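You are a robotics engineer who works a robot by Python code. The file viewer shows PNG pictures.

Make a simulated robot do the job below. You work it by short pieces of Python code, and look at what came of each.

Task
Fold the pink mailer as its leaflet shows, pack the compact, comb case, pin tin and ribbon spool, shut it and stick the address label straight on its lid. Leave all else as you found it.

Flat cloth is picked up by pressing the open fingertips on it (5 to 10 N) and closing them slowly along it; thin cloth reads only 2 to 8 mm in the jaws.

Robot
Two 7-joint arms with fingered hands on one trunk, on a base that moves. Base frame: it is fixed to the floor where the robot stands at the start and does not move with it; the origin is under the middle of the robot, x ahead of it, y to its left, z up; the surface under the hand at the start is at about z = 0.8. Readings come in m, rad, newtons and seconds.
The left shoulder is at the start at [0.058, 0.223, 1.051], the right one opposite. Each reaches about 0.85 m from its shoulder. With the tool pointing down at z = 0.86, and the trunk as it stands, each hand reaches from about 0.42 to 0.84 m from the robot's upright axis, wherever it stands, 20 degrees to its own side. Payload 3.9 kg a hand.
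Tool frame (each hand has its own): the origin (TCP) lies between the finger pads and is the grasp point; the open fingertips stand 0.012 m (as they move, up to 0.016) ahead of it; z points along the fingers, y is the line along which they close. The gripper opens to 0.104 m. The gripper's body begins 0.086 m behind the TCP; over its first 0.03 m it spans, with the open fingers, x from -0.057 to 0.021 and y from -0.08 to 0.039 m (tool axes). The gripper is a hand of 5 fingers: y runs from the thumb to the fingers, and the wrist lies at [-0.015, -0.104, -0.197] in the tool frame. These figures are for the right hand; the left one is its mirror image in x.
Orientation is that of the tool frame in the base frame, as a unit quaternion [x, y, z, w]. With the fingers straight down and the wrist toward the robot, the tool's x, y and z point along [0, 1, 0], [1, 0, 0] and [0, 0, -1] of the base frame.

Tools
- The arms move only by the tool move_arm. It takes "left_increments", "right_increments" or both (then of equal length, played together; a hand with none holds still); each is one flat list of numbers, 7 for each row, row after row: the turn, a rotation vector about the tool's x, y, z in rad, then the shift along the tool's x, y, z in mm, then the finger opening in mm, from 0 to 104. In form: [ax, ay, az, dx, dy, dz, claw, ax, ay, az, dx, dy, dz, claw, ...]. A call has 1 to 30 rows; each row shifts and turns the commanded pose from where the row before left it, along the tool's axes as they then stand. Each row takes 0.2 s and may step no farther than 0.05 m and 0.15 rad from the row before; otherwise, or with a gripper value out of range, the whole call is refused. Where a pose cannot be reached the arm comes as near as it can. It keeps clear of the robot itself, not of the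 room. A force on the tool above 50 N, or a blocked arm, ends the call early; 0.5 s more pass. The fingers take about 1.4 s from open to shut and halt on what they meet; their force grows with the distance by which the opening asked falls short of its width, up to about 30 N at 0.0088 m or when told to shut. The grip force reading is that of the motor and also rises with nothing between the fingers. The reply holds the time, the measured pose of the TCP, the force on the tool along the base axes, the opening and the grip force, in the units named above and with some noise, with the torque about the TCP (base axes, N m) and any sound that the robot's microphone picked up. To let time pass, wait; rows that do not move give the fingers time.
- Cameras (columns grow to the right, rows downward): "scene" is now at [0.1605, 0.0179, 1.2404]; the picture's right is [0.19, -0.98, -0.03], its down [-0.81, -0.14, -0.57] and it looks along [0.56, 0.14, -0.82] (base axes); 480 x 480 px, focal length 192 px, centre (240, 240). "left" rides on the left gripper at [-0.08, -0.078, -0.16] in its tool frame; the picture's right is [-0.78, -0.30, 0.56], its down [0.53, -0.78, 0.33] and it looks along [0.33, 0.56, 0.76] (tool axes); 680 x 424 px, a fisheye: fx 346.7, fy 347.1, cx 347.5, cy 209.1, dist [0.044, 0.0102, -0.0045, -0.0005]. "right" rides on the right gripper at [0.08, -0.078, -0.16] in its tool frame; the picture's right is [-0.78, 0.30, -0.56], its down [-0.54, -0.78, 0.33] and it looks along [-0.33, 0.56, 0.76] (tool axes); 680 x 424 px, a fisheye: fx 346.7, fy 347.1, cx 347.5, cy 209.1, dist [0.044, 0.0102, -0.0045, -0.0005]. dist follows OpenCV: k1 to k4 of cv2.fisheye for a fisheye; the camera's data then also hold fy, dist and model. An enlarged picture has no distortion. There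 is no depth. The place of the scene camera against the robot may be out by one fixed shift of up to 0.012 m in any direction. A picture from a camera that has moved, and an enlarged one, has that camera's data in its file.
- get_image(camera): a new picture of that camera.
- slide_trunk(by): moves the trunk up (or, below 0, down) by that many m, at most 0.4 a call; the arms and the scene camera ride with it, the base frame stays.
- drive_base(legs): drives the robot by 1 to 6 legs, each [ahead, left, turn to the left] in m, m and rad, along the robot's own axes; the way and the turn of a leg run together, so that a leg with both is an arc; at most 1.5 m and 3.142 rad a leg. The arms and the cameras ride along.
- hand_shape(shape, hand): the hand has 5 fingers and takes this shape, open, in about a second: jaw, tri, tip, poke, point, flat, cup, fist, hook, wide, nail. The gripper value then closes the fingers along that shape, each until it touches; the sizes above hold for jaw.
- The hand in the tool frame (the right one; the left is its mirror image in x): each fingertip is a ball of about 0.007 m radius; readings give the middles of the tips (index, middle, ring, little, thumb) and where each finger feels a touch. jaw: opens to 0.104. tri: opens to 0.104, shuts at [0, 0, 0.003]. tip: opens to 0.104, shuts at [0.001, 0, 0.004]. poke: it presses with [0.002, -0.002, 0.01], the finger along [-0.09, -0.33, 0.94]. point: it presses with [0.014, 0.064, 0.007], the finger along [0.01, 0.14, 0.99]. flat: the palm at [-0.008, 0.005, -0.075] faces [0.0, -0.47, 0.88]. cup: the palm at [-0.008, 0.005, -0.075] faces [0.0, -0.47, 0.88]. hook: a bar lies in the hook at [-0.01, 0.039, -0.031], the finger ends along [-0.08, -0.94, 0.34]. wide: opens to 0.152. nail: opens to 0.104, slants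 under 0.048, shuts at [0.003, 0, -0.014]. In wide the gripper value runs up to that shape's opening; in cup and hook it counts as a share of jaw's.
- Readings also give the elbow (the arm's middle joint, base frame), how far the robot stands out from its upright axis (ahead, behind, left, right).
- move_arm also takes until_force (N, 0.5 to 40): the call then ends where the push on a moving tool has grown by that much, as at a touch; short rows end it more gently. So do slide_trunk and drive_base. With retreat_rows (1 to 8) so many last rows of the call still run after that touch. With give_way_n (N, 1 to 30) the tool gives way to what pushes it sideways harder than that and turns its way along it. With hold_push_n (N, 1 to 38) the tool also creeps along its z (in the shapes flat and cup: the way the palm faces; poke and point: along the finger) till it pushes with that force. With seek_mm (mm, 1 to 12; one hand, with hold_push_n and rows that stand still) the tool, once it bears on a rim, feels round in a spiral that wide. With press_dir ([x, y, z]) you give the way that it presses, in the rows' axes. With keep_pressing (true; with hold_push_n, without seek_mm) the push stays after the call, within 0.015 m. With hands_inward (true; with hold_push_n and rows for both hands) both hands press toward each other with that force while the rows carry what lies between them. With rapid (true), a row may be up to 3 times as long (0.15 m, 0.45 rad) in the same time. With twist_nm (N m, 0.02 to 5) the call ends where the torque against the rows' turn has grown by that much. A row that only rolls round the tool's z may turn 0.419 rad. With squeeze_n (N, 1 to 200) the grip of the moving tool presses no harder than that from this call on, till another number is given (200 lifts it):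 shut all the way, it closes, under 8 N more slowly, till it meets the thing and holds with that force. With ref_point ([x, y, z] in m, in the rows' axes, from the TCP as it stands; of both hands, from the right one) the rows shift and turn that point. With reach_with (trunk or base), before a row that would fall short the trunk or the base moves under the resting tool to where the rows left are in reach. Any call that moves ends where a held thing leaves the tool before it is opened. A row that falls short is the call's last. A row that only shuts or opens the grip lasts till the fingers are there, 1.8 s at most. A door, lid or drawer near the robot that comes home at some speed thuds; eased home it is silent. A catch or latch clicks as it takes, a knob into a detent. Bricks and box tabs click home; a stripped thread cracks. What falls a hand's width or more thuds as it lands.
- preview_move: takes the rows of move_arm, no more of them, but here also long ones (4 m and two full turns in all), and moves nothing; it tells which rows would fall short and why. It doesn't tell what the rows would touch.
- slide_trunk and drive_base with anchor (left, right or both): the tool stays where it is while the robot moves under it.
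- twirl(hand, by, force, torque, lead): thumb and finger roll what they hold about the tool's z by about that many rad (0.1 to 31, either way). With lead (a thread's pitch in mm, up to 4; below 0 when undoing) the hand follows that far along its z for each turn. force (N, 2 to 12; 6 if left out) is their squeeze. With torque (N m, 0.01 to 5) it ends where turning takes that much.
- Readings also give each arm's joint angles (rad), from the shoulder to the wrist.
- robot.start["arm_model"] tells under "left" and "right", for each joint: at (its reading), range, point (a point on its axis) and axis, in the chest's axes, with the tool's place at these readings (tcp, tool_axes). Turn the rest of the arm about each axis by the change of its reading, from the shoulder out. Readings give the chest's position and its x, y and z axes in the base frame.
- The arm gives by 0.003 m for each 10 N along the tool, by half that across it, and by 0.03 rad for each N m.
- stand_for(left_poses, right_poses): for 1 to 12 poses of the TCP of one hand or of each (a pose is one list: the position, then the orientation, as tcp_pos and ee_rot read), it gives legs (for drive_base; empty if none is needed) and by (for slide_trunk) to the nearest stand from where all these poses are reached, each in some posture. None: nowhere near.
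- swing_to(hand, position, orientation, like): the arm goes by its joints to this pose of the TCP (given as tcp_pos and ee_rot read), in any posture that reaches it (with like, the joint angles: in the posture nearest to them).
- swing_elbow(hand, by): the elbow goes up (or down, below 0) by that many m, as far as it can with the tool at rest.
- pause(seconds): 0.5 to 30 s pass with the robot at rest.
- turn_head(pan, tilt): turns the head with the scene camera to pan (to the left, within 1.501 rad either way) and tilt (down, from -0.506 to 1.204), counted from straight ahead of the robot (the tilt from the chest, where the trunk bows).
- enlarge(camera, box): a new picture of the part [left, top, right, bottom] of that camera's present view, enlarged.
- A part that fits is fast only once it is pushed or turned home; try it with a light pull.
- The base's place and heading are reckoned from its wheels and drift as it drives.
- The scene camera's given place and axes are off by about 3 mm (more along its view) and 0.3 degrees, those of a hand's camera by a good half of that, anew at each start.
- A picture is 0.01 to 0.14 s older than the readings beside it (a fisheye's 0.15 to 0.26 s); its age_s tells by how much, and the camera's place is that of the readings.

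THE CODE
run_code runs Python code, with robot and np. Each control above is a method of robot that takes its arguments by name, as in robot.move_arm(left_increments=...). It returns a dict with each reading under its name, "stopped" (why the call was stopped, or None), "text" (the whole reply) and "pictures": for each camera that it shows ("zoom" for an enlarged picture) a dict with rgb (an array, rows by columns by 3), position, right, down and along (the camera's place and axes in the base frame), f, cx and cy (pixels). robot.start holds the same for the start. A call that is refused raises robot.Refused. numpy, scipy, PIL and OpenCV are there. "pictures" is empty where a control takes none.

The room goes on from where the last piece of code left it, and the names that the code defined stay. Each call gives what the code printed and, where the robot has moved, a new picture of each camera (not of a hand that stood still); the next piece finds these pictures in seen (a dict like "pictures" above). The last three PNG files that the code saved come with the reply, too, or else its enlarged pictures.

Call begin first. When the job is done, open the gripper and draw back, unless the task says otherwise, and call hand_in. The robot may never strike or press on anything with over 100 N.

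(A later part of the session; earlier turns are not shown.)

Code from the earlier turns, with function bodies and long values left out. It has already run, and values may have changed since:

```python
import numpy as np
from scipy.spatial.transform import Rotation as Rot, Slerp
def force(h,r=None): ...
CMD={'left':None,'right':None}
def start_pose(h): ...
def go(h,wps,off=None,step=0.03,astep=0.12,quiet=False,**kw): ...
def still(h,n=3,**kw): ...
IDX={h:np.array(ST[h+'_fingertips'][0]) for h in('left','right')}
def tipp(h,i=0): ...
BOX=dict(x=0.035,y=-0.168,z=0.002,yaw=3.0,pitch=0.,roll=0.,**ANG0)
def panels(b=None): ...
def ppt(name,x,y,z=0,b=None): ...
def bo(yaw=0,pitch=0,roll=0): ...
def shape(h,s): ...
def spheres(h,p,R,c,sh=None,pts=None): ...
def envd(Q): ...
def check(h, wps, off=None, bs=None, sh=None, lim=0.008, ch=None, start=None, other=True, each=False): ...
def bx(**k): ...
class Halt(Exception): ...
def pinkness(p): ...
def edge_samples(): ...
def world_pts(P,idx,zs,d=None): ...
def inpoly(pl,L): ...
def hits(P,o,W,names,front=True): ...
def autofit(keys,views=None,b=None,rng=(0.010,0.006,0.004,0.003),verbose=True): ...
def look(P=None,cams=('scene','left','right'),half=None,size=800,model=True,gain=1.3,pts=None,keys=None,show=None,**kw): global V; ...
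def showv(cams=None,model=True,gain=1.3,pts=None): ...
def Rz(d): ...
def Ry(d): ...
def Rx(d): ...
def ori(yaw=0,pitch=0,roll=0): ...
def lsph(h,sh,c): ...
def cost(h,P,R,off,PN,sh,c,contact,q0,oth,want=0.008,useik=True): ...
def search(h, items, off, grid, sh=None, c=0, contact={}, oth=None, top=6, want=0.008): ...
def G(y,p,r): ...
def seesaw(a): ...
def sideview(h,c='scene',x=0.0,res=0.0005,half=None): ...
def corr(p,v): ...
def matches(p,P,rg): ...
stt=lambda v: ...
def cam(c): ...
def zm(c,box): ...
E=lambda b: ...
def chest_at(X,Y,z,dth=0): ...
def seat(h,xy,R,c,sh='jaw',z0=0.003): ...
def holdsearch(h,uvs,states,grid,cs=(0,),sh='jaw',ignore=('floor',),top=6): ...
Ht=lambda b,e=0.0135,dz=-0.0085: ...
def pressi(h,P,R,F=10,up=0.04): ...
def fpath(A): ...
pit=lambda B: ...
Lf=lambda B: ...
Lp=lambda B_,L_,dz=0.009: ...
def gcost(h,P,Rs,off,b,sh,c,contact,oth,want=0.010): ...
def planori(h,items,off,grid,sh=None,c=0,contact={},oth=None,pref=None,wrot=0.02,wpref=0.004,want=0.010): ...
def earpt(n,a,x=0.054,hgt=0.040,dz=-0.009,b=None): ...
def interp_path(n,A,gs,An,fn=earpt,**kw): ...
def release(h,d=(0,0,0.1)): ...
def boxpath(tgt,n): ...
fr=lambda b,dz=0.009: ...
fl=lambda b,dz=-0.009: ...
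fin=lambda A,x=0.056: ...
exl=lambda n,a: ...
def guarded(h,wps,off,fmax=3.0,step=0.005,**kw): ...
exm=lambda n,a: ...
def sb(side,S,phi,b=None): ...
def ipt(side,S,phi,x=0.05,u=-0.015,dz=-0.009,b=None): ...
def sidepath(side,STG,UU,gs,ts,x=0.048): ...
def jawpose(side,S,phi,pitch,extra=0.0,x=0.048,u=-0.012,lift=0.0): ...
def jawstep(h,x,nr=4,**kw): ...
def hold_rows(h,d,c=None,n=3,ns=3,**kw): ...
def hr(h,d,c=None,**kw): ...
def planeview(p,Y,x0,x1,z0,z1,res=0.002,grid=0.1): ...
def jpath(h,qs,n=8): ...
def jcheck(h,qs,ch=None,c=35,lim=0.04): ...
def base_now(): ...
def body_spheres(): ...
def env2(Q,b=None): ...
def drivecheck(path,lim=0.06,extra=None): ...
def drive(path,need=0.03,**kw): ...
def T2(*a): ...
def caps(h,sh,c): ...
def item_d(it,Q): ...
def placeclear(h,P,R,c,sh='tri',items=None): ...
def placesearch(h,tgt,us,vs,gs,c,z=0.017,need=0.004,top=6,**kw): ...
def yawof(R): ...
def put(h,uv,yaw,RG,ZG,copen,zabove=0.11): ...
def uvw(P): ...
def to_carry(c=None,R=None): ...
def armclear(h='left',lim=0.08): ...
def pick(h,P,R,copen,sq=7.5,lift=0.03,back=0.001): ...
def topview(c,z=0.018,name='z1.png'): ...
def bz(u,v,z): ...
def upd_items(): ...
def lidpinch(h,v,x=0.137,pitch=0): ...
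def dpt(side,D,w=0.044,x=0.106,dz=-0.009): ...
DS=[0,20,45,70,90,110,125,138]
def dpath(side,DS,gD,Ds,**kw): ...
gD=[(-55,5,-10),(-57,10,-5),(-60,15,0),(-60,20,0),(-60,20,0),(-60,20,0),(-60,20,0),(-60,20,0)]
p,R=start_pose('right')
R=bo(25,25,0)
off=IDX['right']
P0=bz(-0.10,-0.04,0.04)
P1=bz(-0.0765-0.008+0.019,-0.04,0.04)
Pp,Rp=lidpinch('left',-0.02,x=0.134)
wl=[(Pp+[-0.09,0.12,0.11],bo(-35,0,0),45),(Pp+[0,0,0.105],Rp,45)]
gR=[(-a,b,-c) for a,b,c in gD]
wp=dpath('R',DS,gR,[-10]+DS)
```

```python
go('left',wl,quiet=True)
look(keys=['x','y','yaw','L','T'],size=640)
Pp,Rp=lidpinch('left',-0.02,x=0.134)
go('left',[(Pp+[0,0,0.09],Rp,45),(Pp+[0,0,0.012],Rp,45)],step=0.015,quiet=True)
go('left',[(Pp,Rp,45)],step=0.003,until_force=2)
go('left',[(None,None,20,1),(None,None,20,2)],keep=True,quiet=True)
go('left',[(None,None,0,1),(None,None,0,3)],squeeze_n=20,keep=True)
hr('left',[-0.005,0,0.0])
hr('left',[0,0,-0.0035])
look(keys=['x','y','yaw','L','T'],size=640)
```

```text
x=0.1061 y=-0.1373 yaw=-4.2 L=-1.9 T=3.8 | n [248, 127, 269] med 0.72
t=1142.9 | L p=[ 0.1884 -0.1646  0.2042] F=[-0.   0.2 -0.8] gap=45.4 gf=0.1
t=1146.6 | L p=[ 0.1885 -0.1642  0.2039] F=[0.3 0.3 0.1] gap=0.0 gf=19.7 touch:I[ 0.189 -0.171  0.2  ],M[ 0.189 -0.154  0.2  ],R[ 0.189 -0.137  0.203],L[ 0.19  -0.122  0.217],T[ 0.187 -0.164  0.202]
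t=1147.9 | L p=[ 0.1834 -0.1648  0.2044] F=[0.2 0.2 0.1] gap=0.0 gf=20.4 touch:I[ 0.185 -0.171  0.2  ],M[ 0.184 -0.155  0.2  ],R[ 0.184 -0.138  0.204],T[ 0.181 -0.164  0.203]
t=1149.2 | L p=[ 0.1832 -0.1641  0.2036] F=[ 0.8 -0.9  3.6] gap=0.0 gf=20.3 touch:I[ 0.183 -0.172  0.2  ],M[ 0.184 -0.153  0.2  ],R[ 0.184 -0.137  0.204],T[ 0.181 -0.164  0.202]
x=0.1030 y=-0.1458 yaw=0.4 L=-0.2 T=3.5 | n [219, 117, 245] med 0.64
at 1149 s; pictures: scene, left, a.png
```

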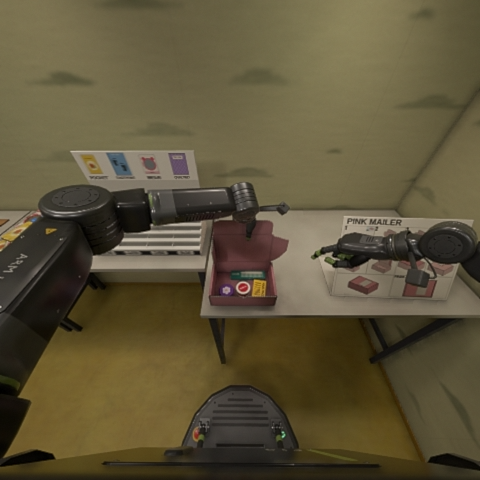

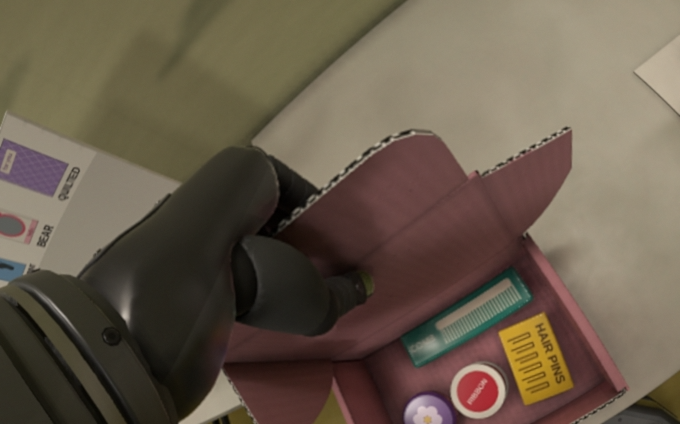

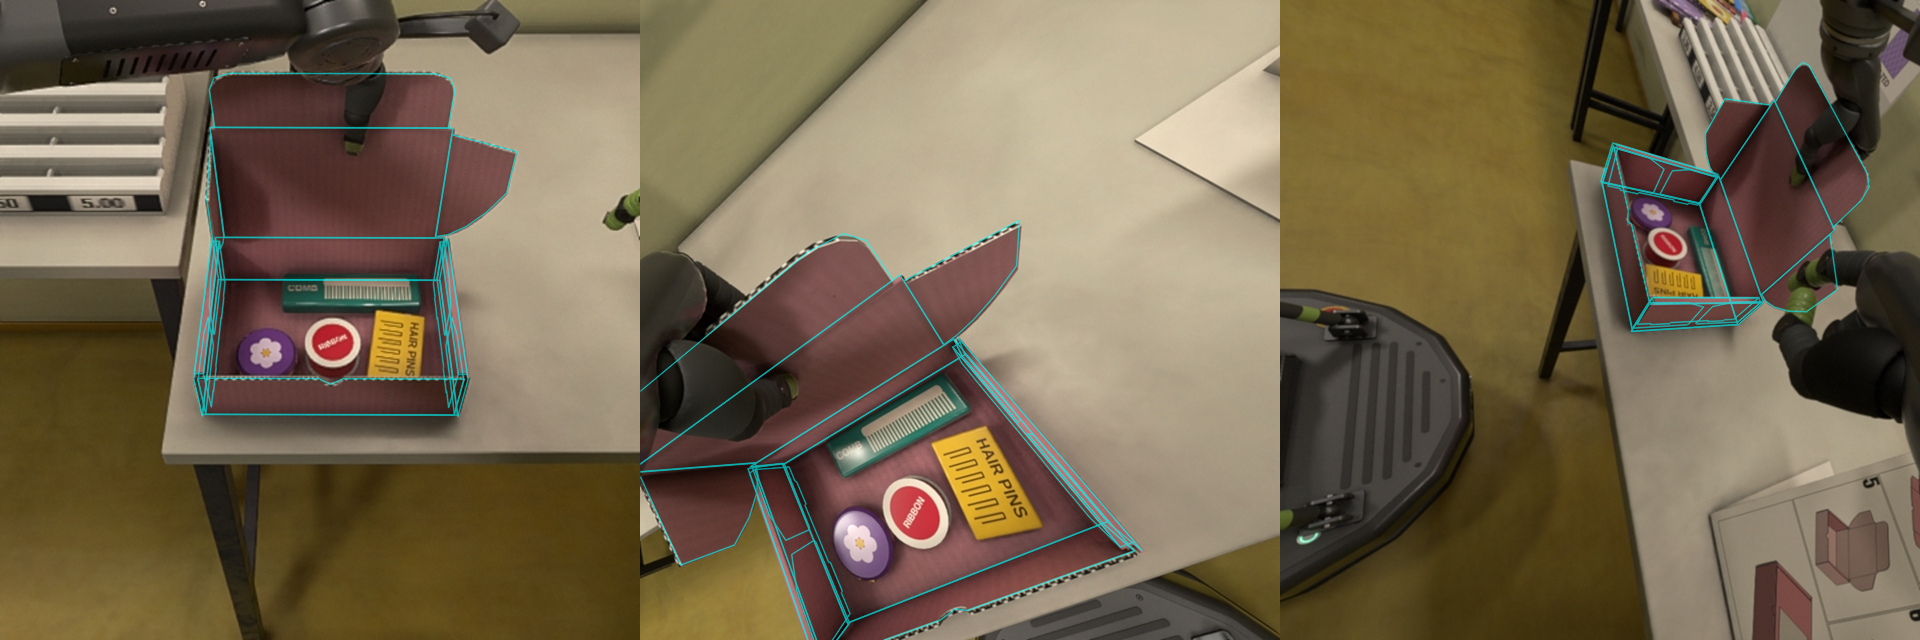

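```python
hr('left',[0,0,-0.001])
wp=dpath('R',DS,gR,[-10,5,20,35,50,65,80,92])
go('right',[(wp[0][0]+[-0.06,-0.04,0.07],wp[0][1]),(wp[0][0]+[0.004,-0.01,0.05],wp[0][1])],IDX['right'],quiet=True)
armclear('right')
guarded('right',wp,IDX['right'],fmax=6)
BOX['DR']=88
print(force('left'),uvw(tipp('right',0))); armclear('right')
look(keys=['x','y','yaw','L','DR'],size=640)
```

```text
t=1150.5 | L p=[ 0.1836 -0.164   0.2035] F=[ 0.6 -1.   4.9] gap=0.0 gf=20.4 touch:I[ 0.184 -0.172  0.199],M[ 0.184 -0.153  0.199],R[ 0.185 -0.137  0.203],T[ 0.182 -0.164  0.202]
elbow [-0.141 -0.562  0.349] [ 1.03  0.71 -0.8   1.24  1.61 -1.28 -0.6 ] {'leaflet:W': 71, 'box:I': 30}
forces [0.8, 1.0, 2.3, 2.4, 2.4, 2.7, 2.4, 2.5]
[-0.5027  0.4442  5.2   ] [ 0.035  -0.1111  0.1752]
elbow [-0.224 -0.595  0.296] [ 0.63  0.83 -0.71  1.62  1.63 -0.84 -0.78] {'box:I': -5}
x=0.0992 y=-0.1422 yaw=-1.0 L=-2.5 DR=86.5 | n [232, 101, 190] med 0.63
at 1164 s; pictures: scene, right, a.png
```

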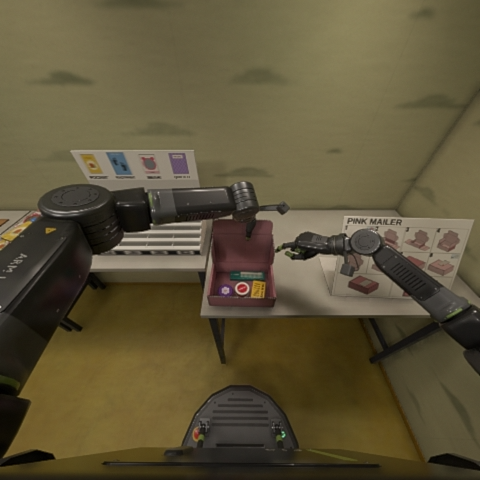

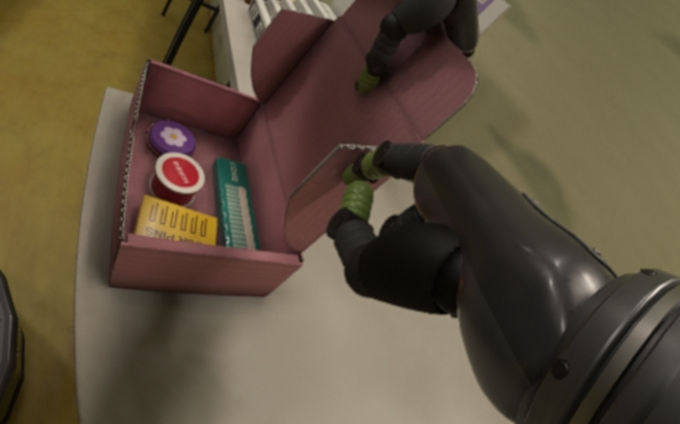

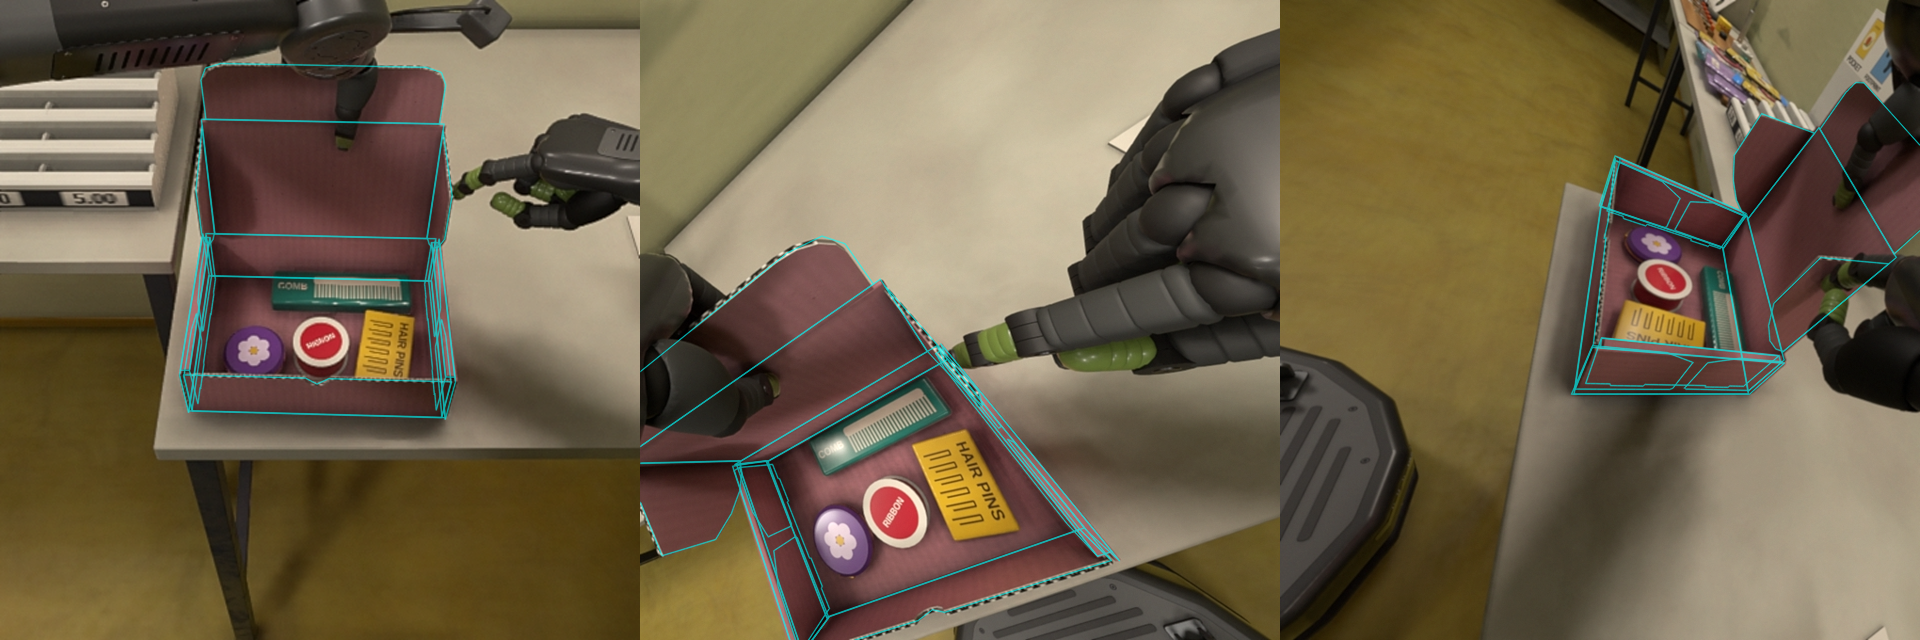

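```python
guarded('right',dpath('R',DS,gR,[98,108,117]),IDX['right'],fmax=7)
BOX['DR']=115
look(keys=['x','y','yaw','L','DR'],size=640)
guarded('right',dpath('R',DS,gR,[124,129]),IDX['right'],fmax=7)
BOX['DR']=128
look(keys=['x','y','yaw','L','DR'],size=640)
go('right',dpath('R',DS,gR,[120,108,96,84,70,58]),IDX['right'],step=0.006,quiet=True)
BOX['DR']=88
look(keys=['x','y','yaw','L','DR','DL'],size=640)
```

```text
forces [2.1, 2.1, 2.4]
x=0.0994 y=-0.1422 yaw=-1.1 L=-2.7 DR=113.7 | n [240, 104, 174] med 0.72
forces [3.0, 2.9]
x=0.0996 y=-0.1425 yaw=-1.0 L=-2.9 DR=128.8 | n [248, 128, 179] med 0.71
x=0.0992 y=-0.1428 yaw=-0.9 L=-2.8 DR=88.0 DL=90.9 | n [235, 104, 235] med 0.75
at 1172 s; pictures: scene, right, a.png
```

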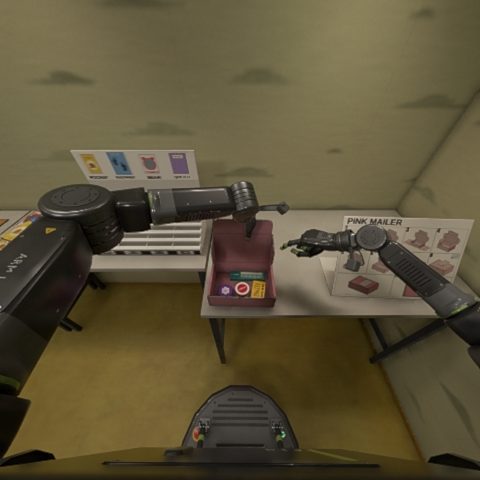

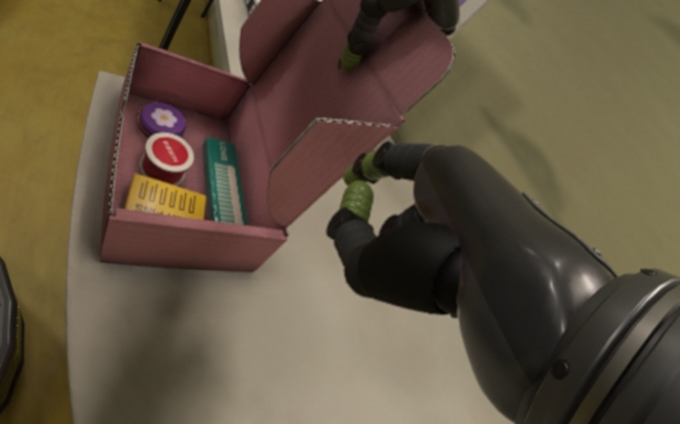

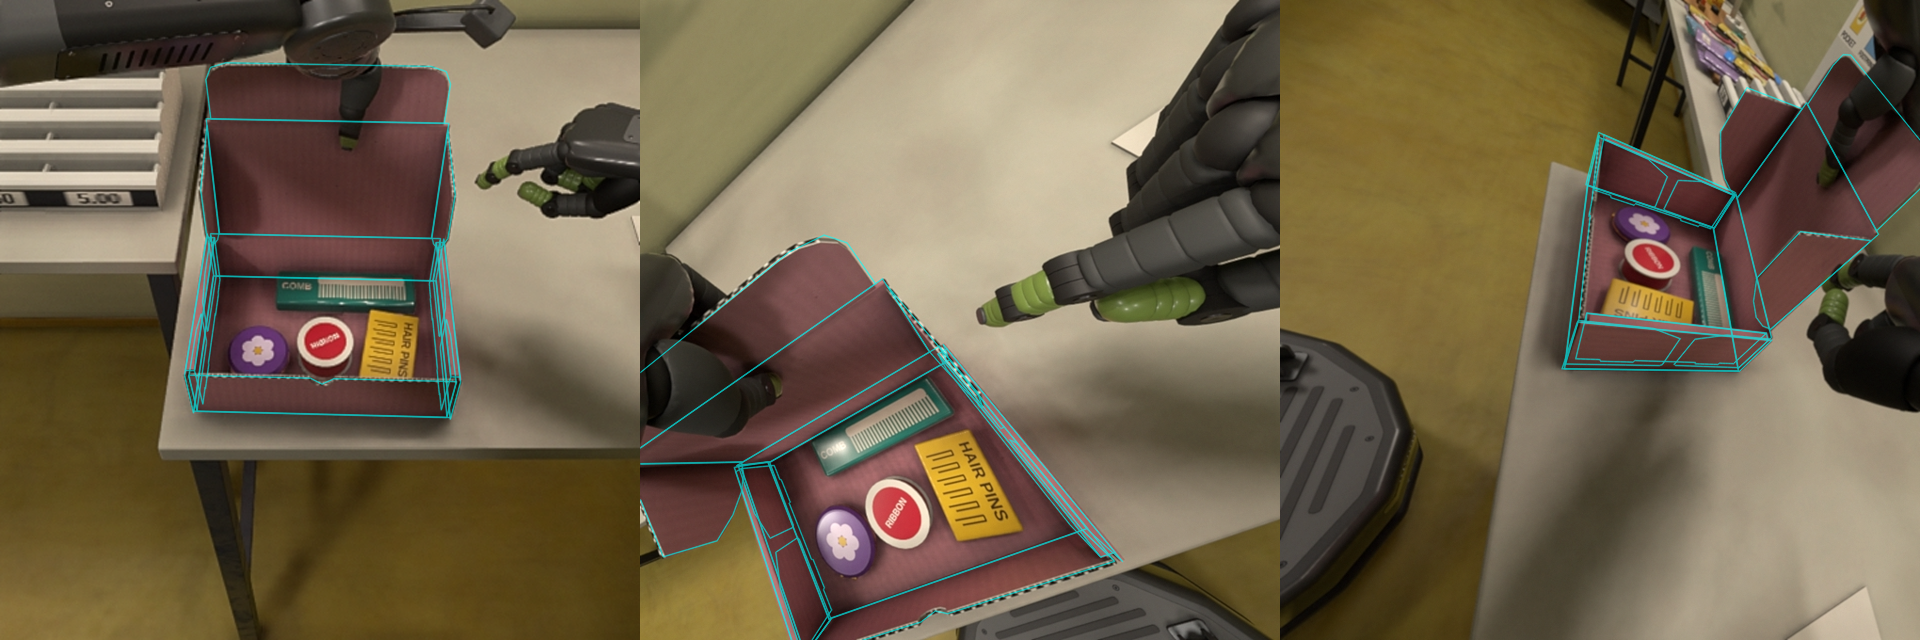

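```python
go('right',dpath('R',DS,gR,[70,84,96,108,118,126,131]),IDX['right'],step=0.005,quiet=True); still('right',2,quiet=True)
go('right',dpath('R',DS,gR,[120,108,96,84,70,58]),IDX['right'],step=0.006,quiet=True)
go('right',[(tipp('right',0)+[-0.02,-0.04,0.05],bo(55,10,0))],IDX['right'],quiet=True)
hr('left',[0,0,0.0035]); hr('left',[0,0,0],45,squeeze_n=200)
p,R=start_pose('left')
go('left',[(p+[0,0,0.10],R,45),(p+[-0.11,0.10,0.11],bo(-30,5,0),45),([-0.06,0.0,0.2],bo(-35,30,0),45)],quiet=True)
shape('left','point')
look(keys=['x','y','yaw','L','DR','DL','T'],size=640)
armclear('left')
```

```text
t=1182.0 | L p=[ 0.1847 -0.1632  0.2029] F=[-0.4  0.5  0. ] gap=0.0 gf=19.9 touch:I[ 0.186 -0.171  0.199],M[ 0.185 -0.153  0.199],R[ 0.185 -0.136  0.202],L[ 0.185 -0.122  0.217],T[ 0.183 -0.163  0.201]
t=1184.7 | L p=[ 0.1848 -0.1634  0.2033] F=[ 0.  -0.  -0.2] gap=44.2 gf=0.0
  off target left [ 0.0326 -0.0143  0.0251] 0.104
t=1188.7 | L p=[-0.0274 -0.0143  0.2251] F=[ 0.1 -0.3 -0.8] gap=44.2 gf=0.1 || left hand out of reach, approached as far as the arm can: row 15 (row 15: joint 4 at its end (1 is at the shoulder); short by 0.019 m and 0.035 rad)
Traceback (most recent call last):
  File "code187", line 7, in <module>
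    go('left',[(p+[0,0,0.10],R,45),(p+[-0.11,0.10,0.11],bo(-30,5,0),45),([-0.06,0.0,0.2],bo(-35,30,0),45)],quiet=True)
    ~~^^^^^^^^^^^^^^^^^^^^^^^^^^^^^^^^^^^^^^^^^^^^^^^^^^^^^^^^^^^^^^^^^^^^^^^^^^^^^^^^^^^^^^^^^^^^^^^^^^^^^^^^^^^^^^^^
  File "code26", line 32, in play
    if oor: print(brief(r,list(seqs))); raise Halt('out of reach')
                                        ^^^^^^^^^^^^^^^^^^^^^^^^^^
Halt: out of reach
at 1189 s; pictures: scene, right, left
```

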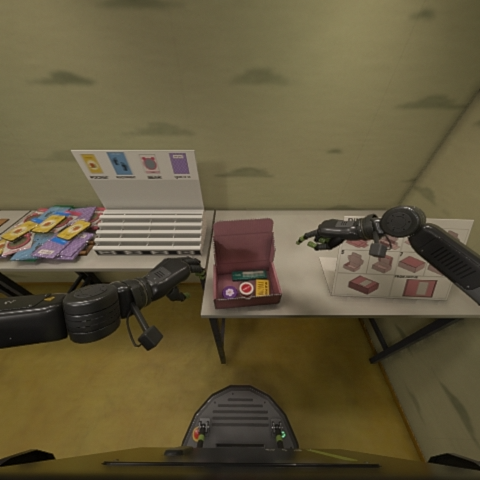

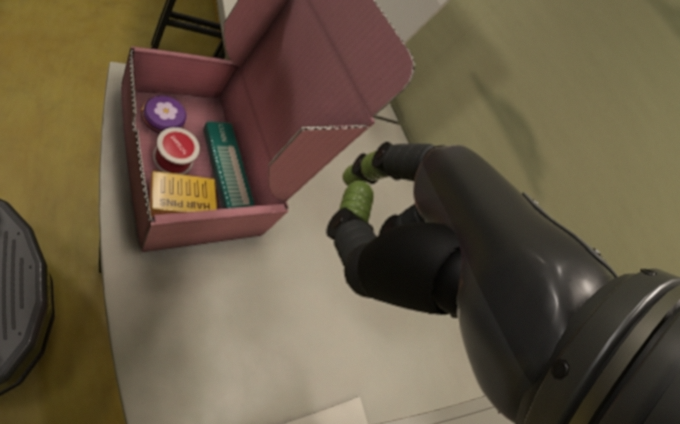

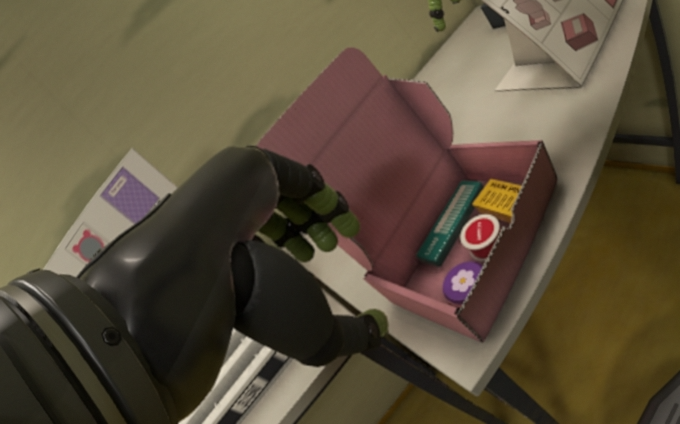

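```python
CMD['left']=None
shape('left','point')
look(keys=['x','y','yaw','L','DR','DL','T'],size=640)
armclear('left')
def lpt(x,v,dz,b=None):
    M=panels(b)['L'][0]; s=np.sign((Rz(-BOX['yaw'])@M[:3,1])[1]); return ppt('L',x,s*v,dz,b)
def tpt(x,v,dz,b=None):
    M=panels(b)['T'][0]; s=np.sign((Rz(-BOX['yaw'])@M[:3,1])[1]); return ppt('T',x,s*v,dz,b)
Psup=lpt(0.112,0.01,0.009); print(Psup)
for g in [(-20,70,0),(-30,70,-10),(-25,65,-20),(-30,75,-30)]:
    R=bo(*g); print(g)
    check('left',[(Psup+[-0.08,0.03,0.02],R),(Psup,R),(Psup,R)],IDX['left'],bs=[BOX,BOX,bx(T=100)],lim=0.015)
```

```text
x=0.0991 y=-0.1545 yaw=6.1 L=-2.5 DR=93.3 DL=91.9(+-2) T=5.6 | n [238, 238, 262] med 0.66
elbow [-0.249  0.386  0.421] [ 1.22  1.21 -1.7   2.51  0.12 -0.76  1.26] {}
[ 0.1734 -0.1364  0.1824]
(-20, 70, 0)
0 ok m0.06 
1 ok m0.76 DL:L=-3 L:I=1 DL:P=3 F:W=6 SL:W=6 TL:W=7 IL:W=7 EFL:W=8 DL:R=13
2 ok m0.76 DL:L=-1 L:I=1 DL:P=3 F:W=6 SL:W=6 TL:W=7 IL:W=7 EFL:W=8 T:I=12
(-30, 70, -10)
0 ok m0.07 
1 ok m0.45 DL:P=-14 DL:L=-11 SL:W=-4 TL:W=-2 F:W=-2 IL:W=-1 EFL:W=-0 L:I=1 DL:R=2 SL:fore=12 F:fore=14
2 ok m0.45 DL:P=-14 DL:L=-11 SL:W=-4 TL:W=-2 F:W=-2 IL:W=-1 EFL:W=-0 L:I=1 DL:R=2 SL:fore=12 T:I=13 F:fore=14
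(-25, 65, -20)
0 ok m0.06 
1 ok m0.57 DL:L=-6 DL:P=-4 L:I=1 DL:R=9
2 ok m0.57 DL:L=-6 DL:P=-4 L:I=1 DL:R=9 T:I=10
(-30, 75, -30)
0 ok m0.08 
1 ok m0.18 F:W=-12 DL:L=-4 DL:P=-3 IL:W=1 TL:W=1 L:I=1 EFL:W=3 SL:W=3 DL:R=11
2 ok m0.18 F:W=-12 DL:L=-4 DL:P=-3 IL:W=1 TL:W=1 L:I=1 EFL:W=3 SL:W=3 DL:R=11
at 1190 s; pictures: scene, left, a.png
```

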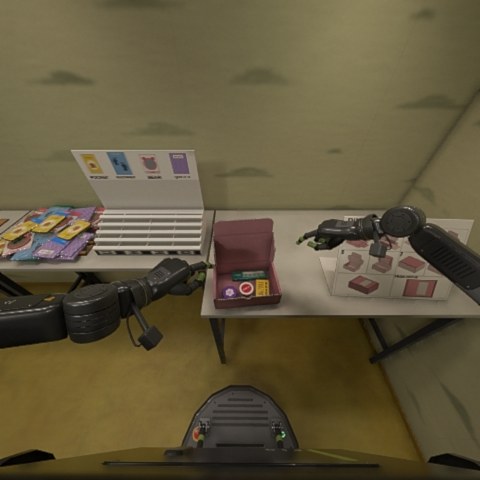

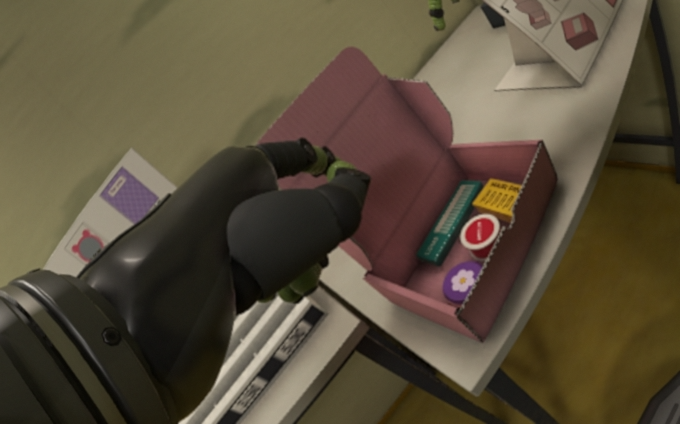

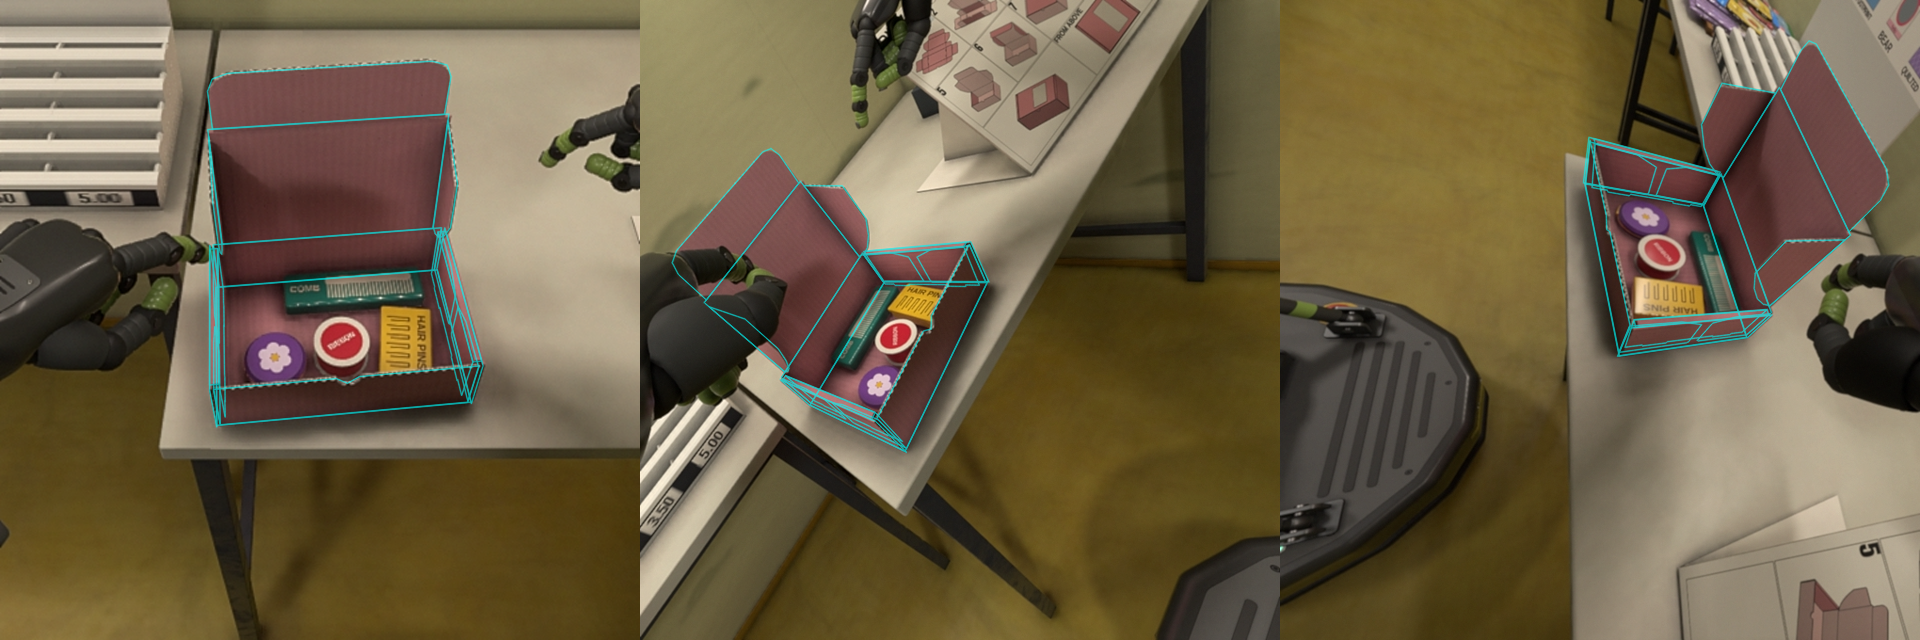

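```python
Psup=lpt(0.112,-0.005,0.009); Rsup=bo(-12,63,0)
wl=[([0.04,-0.05,0.23],bo(-35,45,0)),(Psup+[-0.07,0.0,0.015],Rsup),(Psup+[-0.01,0,0],Rsup)]
check('left',wl+[(Psup,Rsup),(Psup,Rsup)],IDX['left'],bs=[BOX]*4+[bx(T=100)],lim=0.015)
oth=spheres('left',Psup-Rsup@IDX['left'],Rsup,0,'point')
TS=[5,20,40,60,80,100]
items=[(tpt(0.047,-0.005,-0.009,bx(T=T_)),bx(T=T_)) for T_ in TS]
gT=planori('right',items,IDX['right'],G(range(20,101,10),range(-20,41,10),range(-30,31,10)),contact={'T':'I'},oth=None,pref=(55,5,5))
def tpath(Ts,x=0.047,v=-0.005):
    sl=Slerp(TS,Rot.from_matrix([bo(*g) for g in gT])); return [(tpt(x,v,-0.009,bx(T=T_)),sl(np.clip(T_,TS[0],TS[-1])).as_matrix()) for T_ in Ts]
wp=tpath([-6]+TS)
check('right',[(wp[0][0]+[-0.02,-0.13,0.05],wp[0][1]),(wp[0][0]+[0.004,0,0.04],wp[0][1])]+wp,IDX['right'],bs=[BOX]*3+[bx(T=T_) for T_ in TS],lim=0.012,other=oth)
```

```text
0 ok m0.09 
1 ok m0.27 
2 ok m0.65 L:I=11
3 ok m0.64 L:I=1
4 ok m0.64 L:I=1 T:I=7
[((50, -10, 0), 1), ((50, -10, 0), 0), ((50, 0, 0), 0), ((50, 0, 0), 0), ((50, 0, 0), 0), ((50, 0, 0), 0)]
0 ok m0.61 
1 ok m0.65 
2 ok m0.72 T:T=5 T:I=10
3 ok m0.75 T:I=0 T:T=9
4 ok m0.75 T:I=0 T:T=11
5 ok m0.92 T:I=0 T:T=11
6 ok m0.87 T:I=0
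7 ok m0.83 T:I=0
8 ok m0.82 T:I=0 OTHER:I=2
at 1190 s; pictures: none, as the robot has not moved
```

```python
go('left',wl,IDX['left'],quiet=True)
go('left',[(Psup,Rsup)],IDX['left'],step=0.003)
wp=tpath([-6,8,20,32,44])
go('right',[(wp[0][0]+[-0.02,-0.13,0.05],wp[0][1]),(wp[0][0]+[0.004,0,0.04],wp[0][1])],IDX['right'],quiet=True)
guarded('right',wp,IDX['right'],fmax=7)
print(force('left'),force('right'))
BOX['T']=38
look(keys=['x','y','yaw','L','T'],size=640)
```

```text
t=1194.3 | L p=[ 0.1458 -0.1317  0.1285] F=[-0.5  0.  -0.3] gap=96.3 gf=0.0 touch:I[ 0.181 -0.145  0.188]
forces [0.1, 0.7, 2.2, 3.7, 4.1]
[-4.3549  0.7448 -2.8   ] [3.8327 0.015  2.1   ]
x=0.1242 y=-0.1510 yaw=4.8 L=10.2 T=17.3 | n [175, 108, 63] med 0.68
at 1204 s; pictures: scene, right, left, a.png
```

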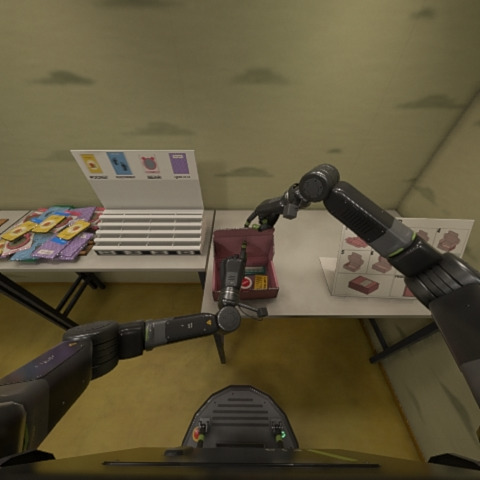

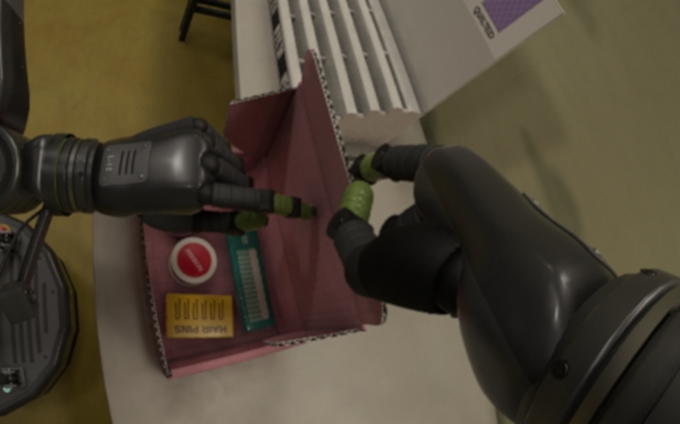

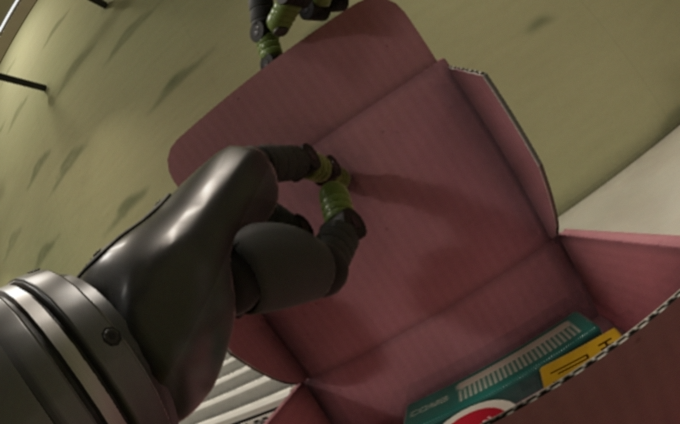

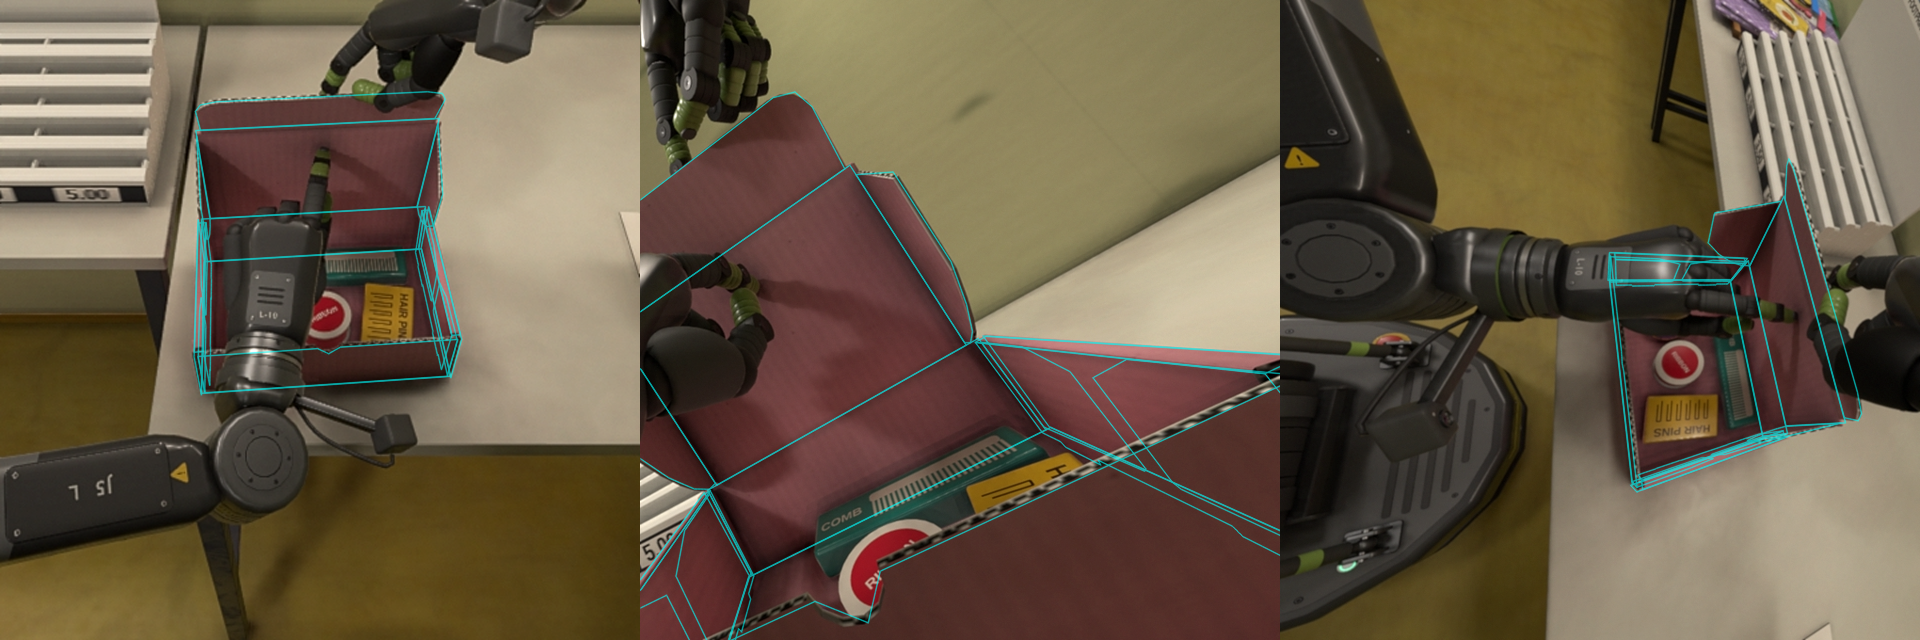

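```python
def lidx(h): 
    M=panels(BOX)['L'][0]; return (M[:3,:3].T@(tipp(h,0)-M[:3,3])).round(4)
def tuckx(h): 
    M=panels(BOX)['T'][0]; return (M[:3,:3].T@(tipp(h,0)-M[:3,3])).round(4)
print(lidx('left'),tuckx('right'))
M=panels(BOX)['L'][0]; d=(0.130-lidx('left')[0])*M[:3,0]
hr('left',d)
look(keys=['x','y','yaw','L','T'],size=640); print(lidx('left'),tuckx('right'))
T0=BOX['T']; vv=uvw(tipp('left',0))[1]
guarded('right',tpath([T0+6,T0+14,T0+22],x=0.05,v=vv),IDX['right'],fmax=8)
print(force('left'),force('right'))
BOX['T']=T0+16
look(keys=['x','y','yaw','L','T'],size=640); print(lidx('left'),tuckx('right'))
```

```text
[ 0.1141 -0.0025  0.0118] [ 0.0446 -0.0043 -0.0055]
t=1205.7 | L p=[ 0.1418 -0.1334  0.1408] F=[-4.  -0.4 -2.7] gap=95.9 gf=0.0 touch:I[ 0.177 -0.147  0.2  ]
x=0.1260 y=-0.1505 yaw=4.9 L=11.6 T=14.0(+-2) | n [177, 114, 62] med 0.82
[ 0.1308 -0.0036  0.0124] [ 0.0453 -0.0047 -0.0057]
forces [4.2, 5.0, 5.3]
[-5.3266 -0.9627 -2.3   ] [4.3478 0.3953 1.3   ]
x=0.1357 y=-0.1493 yaw=4.5 L=18.4 T=6.0(+-5) | n [157, 121, 50] med 0.78
[ 0.1337 -0.0032  0.0051] [ 0.049  -0.0031  0.0006]
at 1210 s; pictures: scene, right, left, a.png
```

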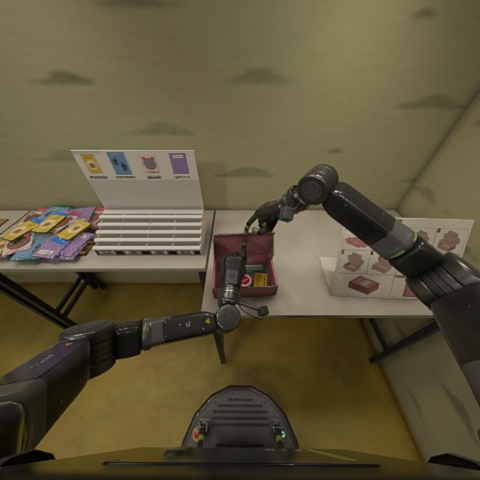

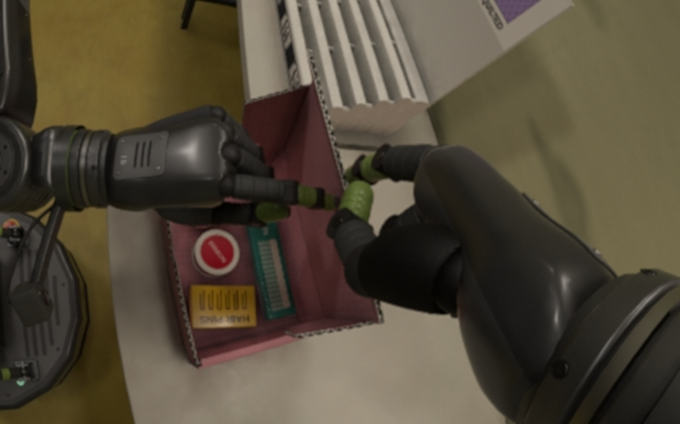

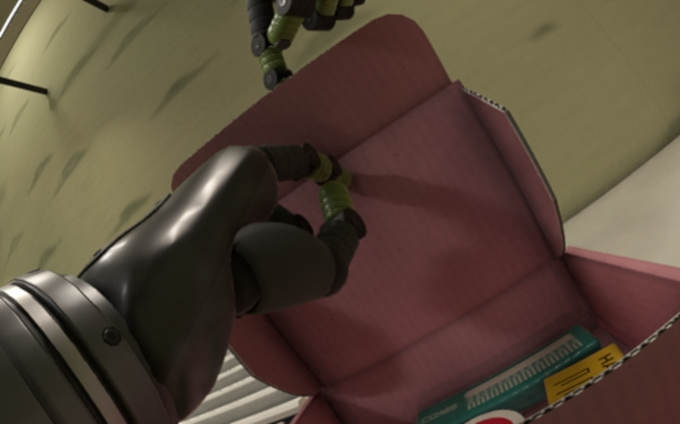

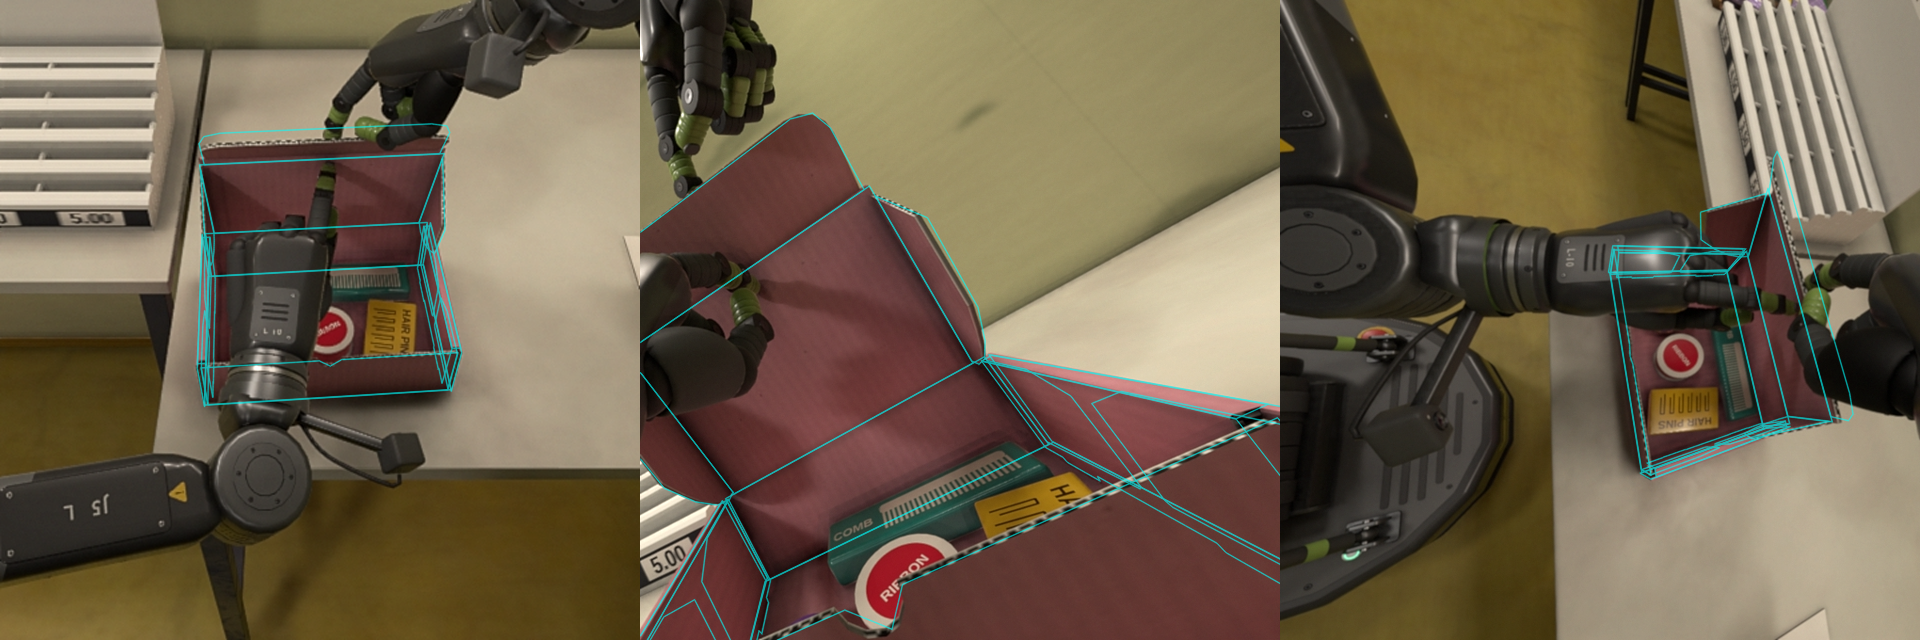

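```python
from scipy.optimize import brentq
def loc(pn,h,b): M=panels(b)[pn][0]; return M[:3,:3].T@(tipp(h,0)-M[:3,3])
def feel(sup=0.0105,push=-0.0075):
    BOX['L']=brentq(lambda L:loc('L','left',bx(L=L))[2]-sup,-20,60)
    c=[T_ for T_ in np.arange(-10,130,0.5) if loc('T','right',bx(T=T_))[0]>0.02]
    BOX['T']=min(c,key=lambda T_:abs(loc('T','right',bx(T=T_))[2]-push)); print('felt L,T',round(BOX['L'],1),BOX['T'])
feel()
look(keys=['x','y','yaw','B','L','T'],size=640); print(lidx('left'),tuckx('right'))
```

```text
felt L,T 16.1 24.5
x=0.1360 y=-0.1494 yaw=4.4 B=88.9(+-2) L=17.7(+-3) T=5.9(+-5) | n [156, 120, 49] med 0.79
[ 0.1335 -0.0031  0.0054] [ 0.0489 -0.003   0.0012]
at 1210 s; pictures: a.png
```

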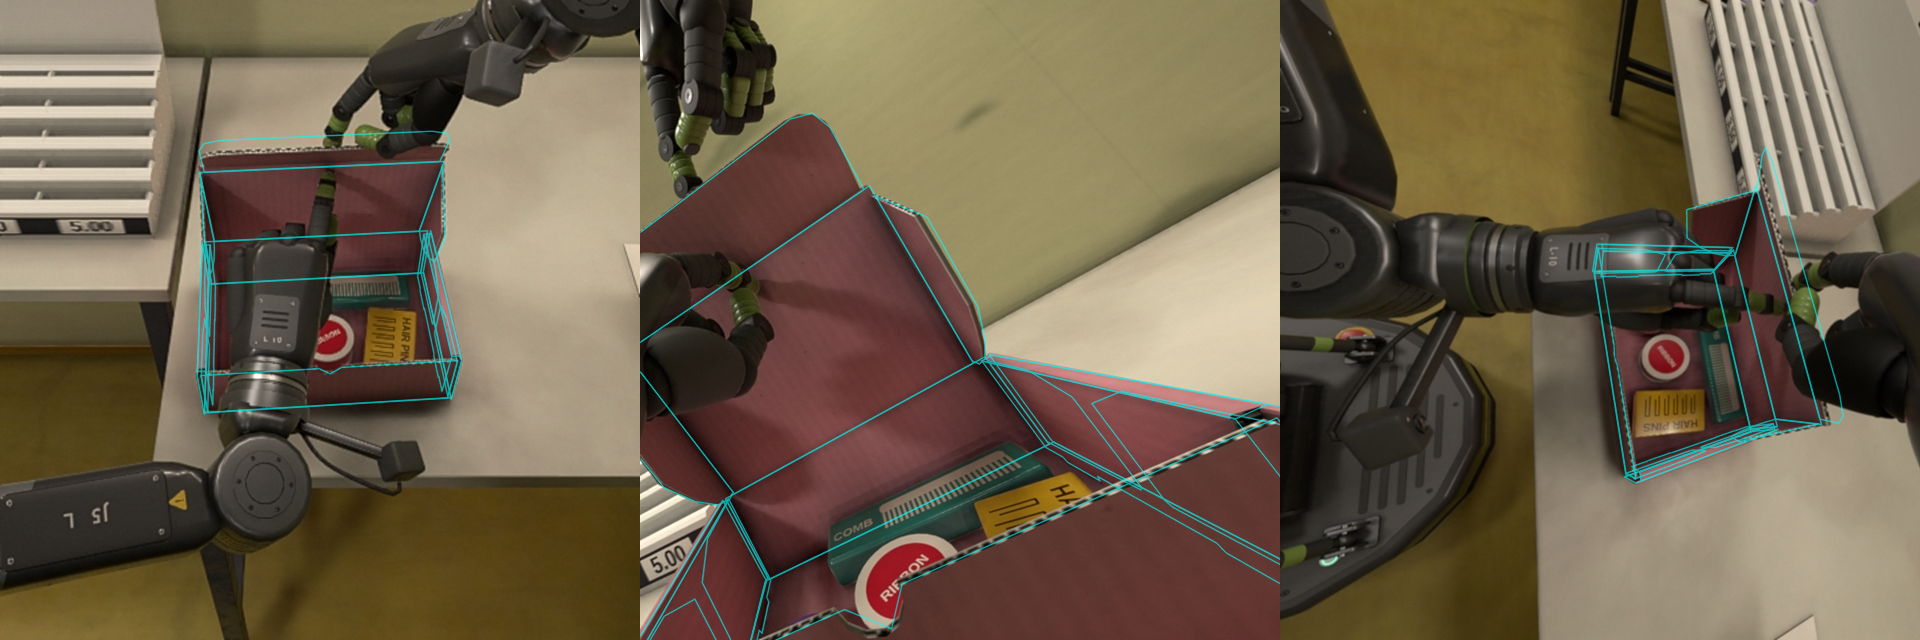

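```python
BOX['B']=89
def tstep(dT,dx):
    feel(); x=tuckx('right')[0]; vv=uvw(tipp('left',0))[1]
    p,R=start_pose('right'); cmd=p+R@IDX['right']
    a=tpt(x,vv,-0.0075,BOX); b=tpt(x+dx,vv,-0.0075,bx(T=BOX['T']+dT))
    r=go('right',[(cmd+b-a,R,None,4),(None,None,None,2)],IDX['right'],step=0.003,quiet=True,keep=True)
    print('F',force('left').round(1),force('right').round(1))
    if np.linalg.norm(force('right'))>12: raise Halt('force')
for i in range(3):
    tstep(11,-0.003)
feel(); look(keys=['x','y','yaw'],size=640); feel(); print(lidx('left'),tuckx('right'))
```

```text
felt L,T 15.4 24.5
F [-5.6  0.1 -3.4] [ 4.6 -0.3  3.9]
felt L,T 15.8 34.0
F [-4.5  1.1 -3.8] [3.6 0.3 4.4]
felt L,T 15.2 45.5
F [-2.5 -0.6 -1.2] [ 1.  -0.5  4.3]
felt L,T 14.7 60.0
x=0.1413 y=-0.1486 yaw=4.8 | n [174, 118, 105] med 0.95
felt L,T 16.9 56.0
[ 0.1369 -0.0044  0.0105] [ 0.0466 -0.0035 -0.0074]
at 1214 s; pictures: scene, right, a.png
```

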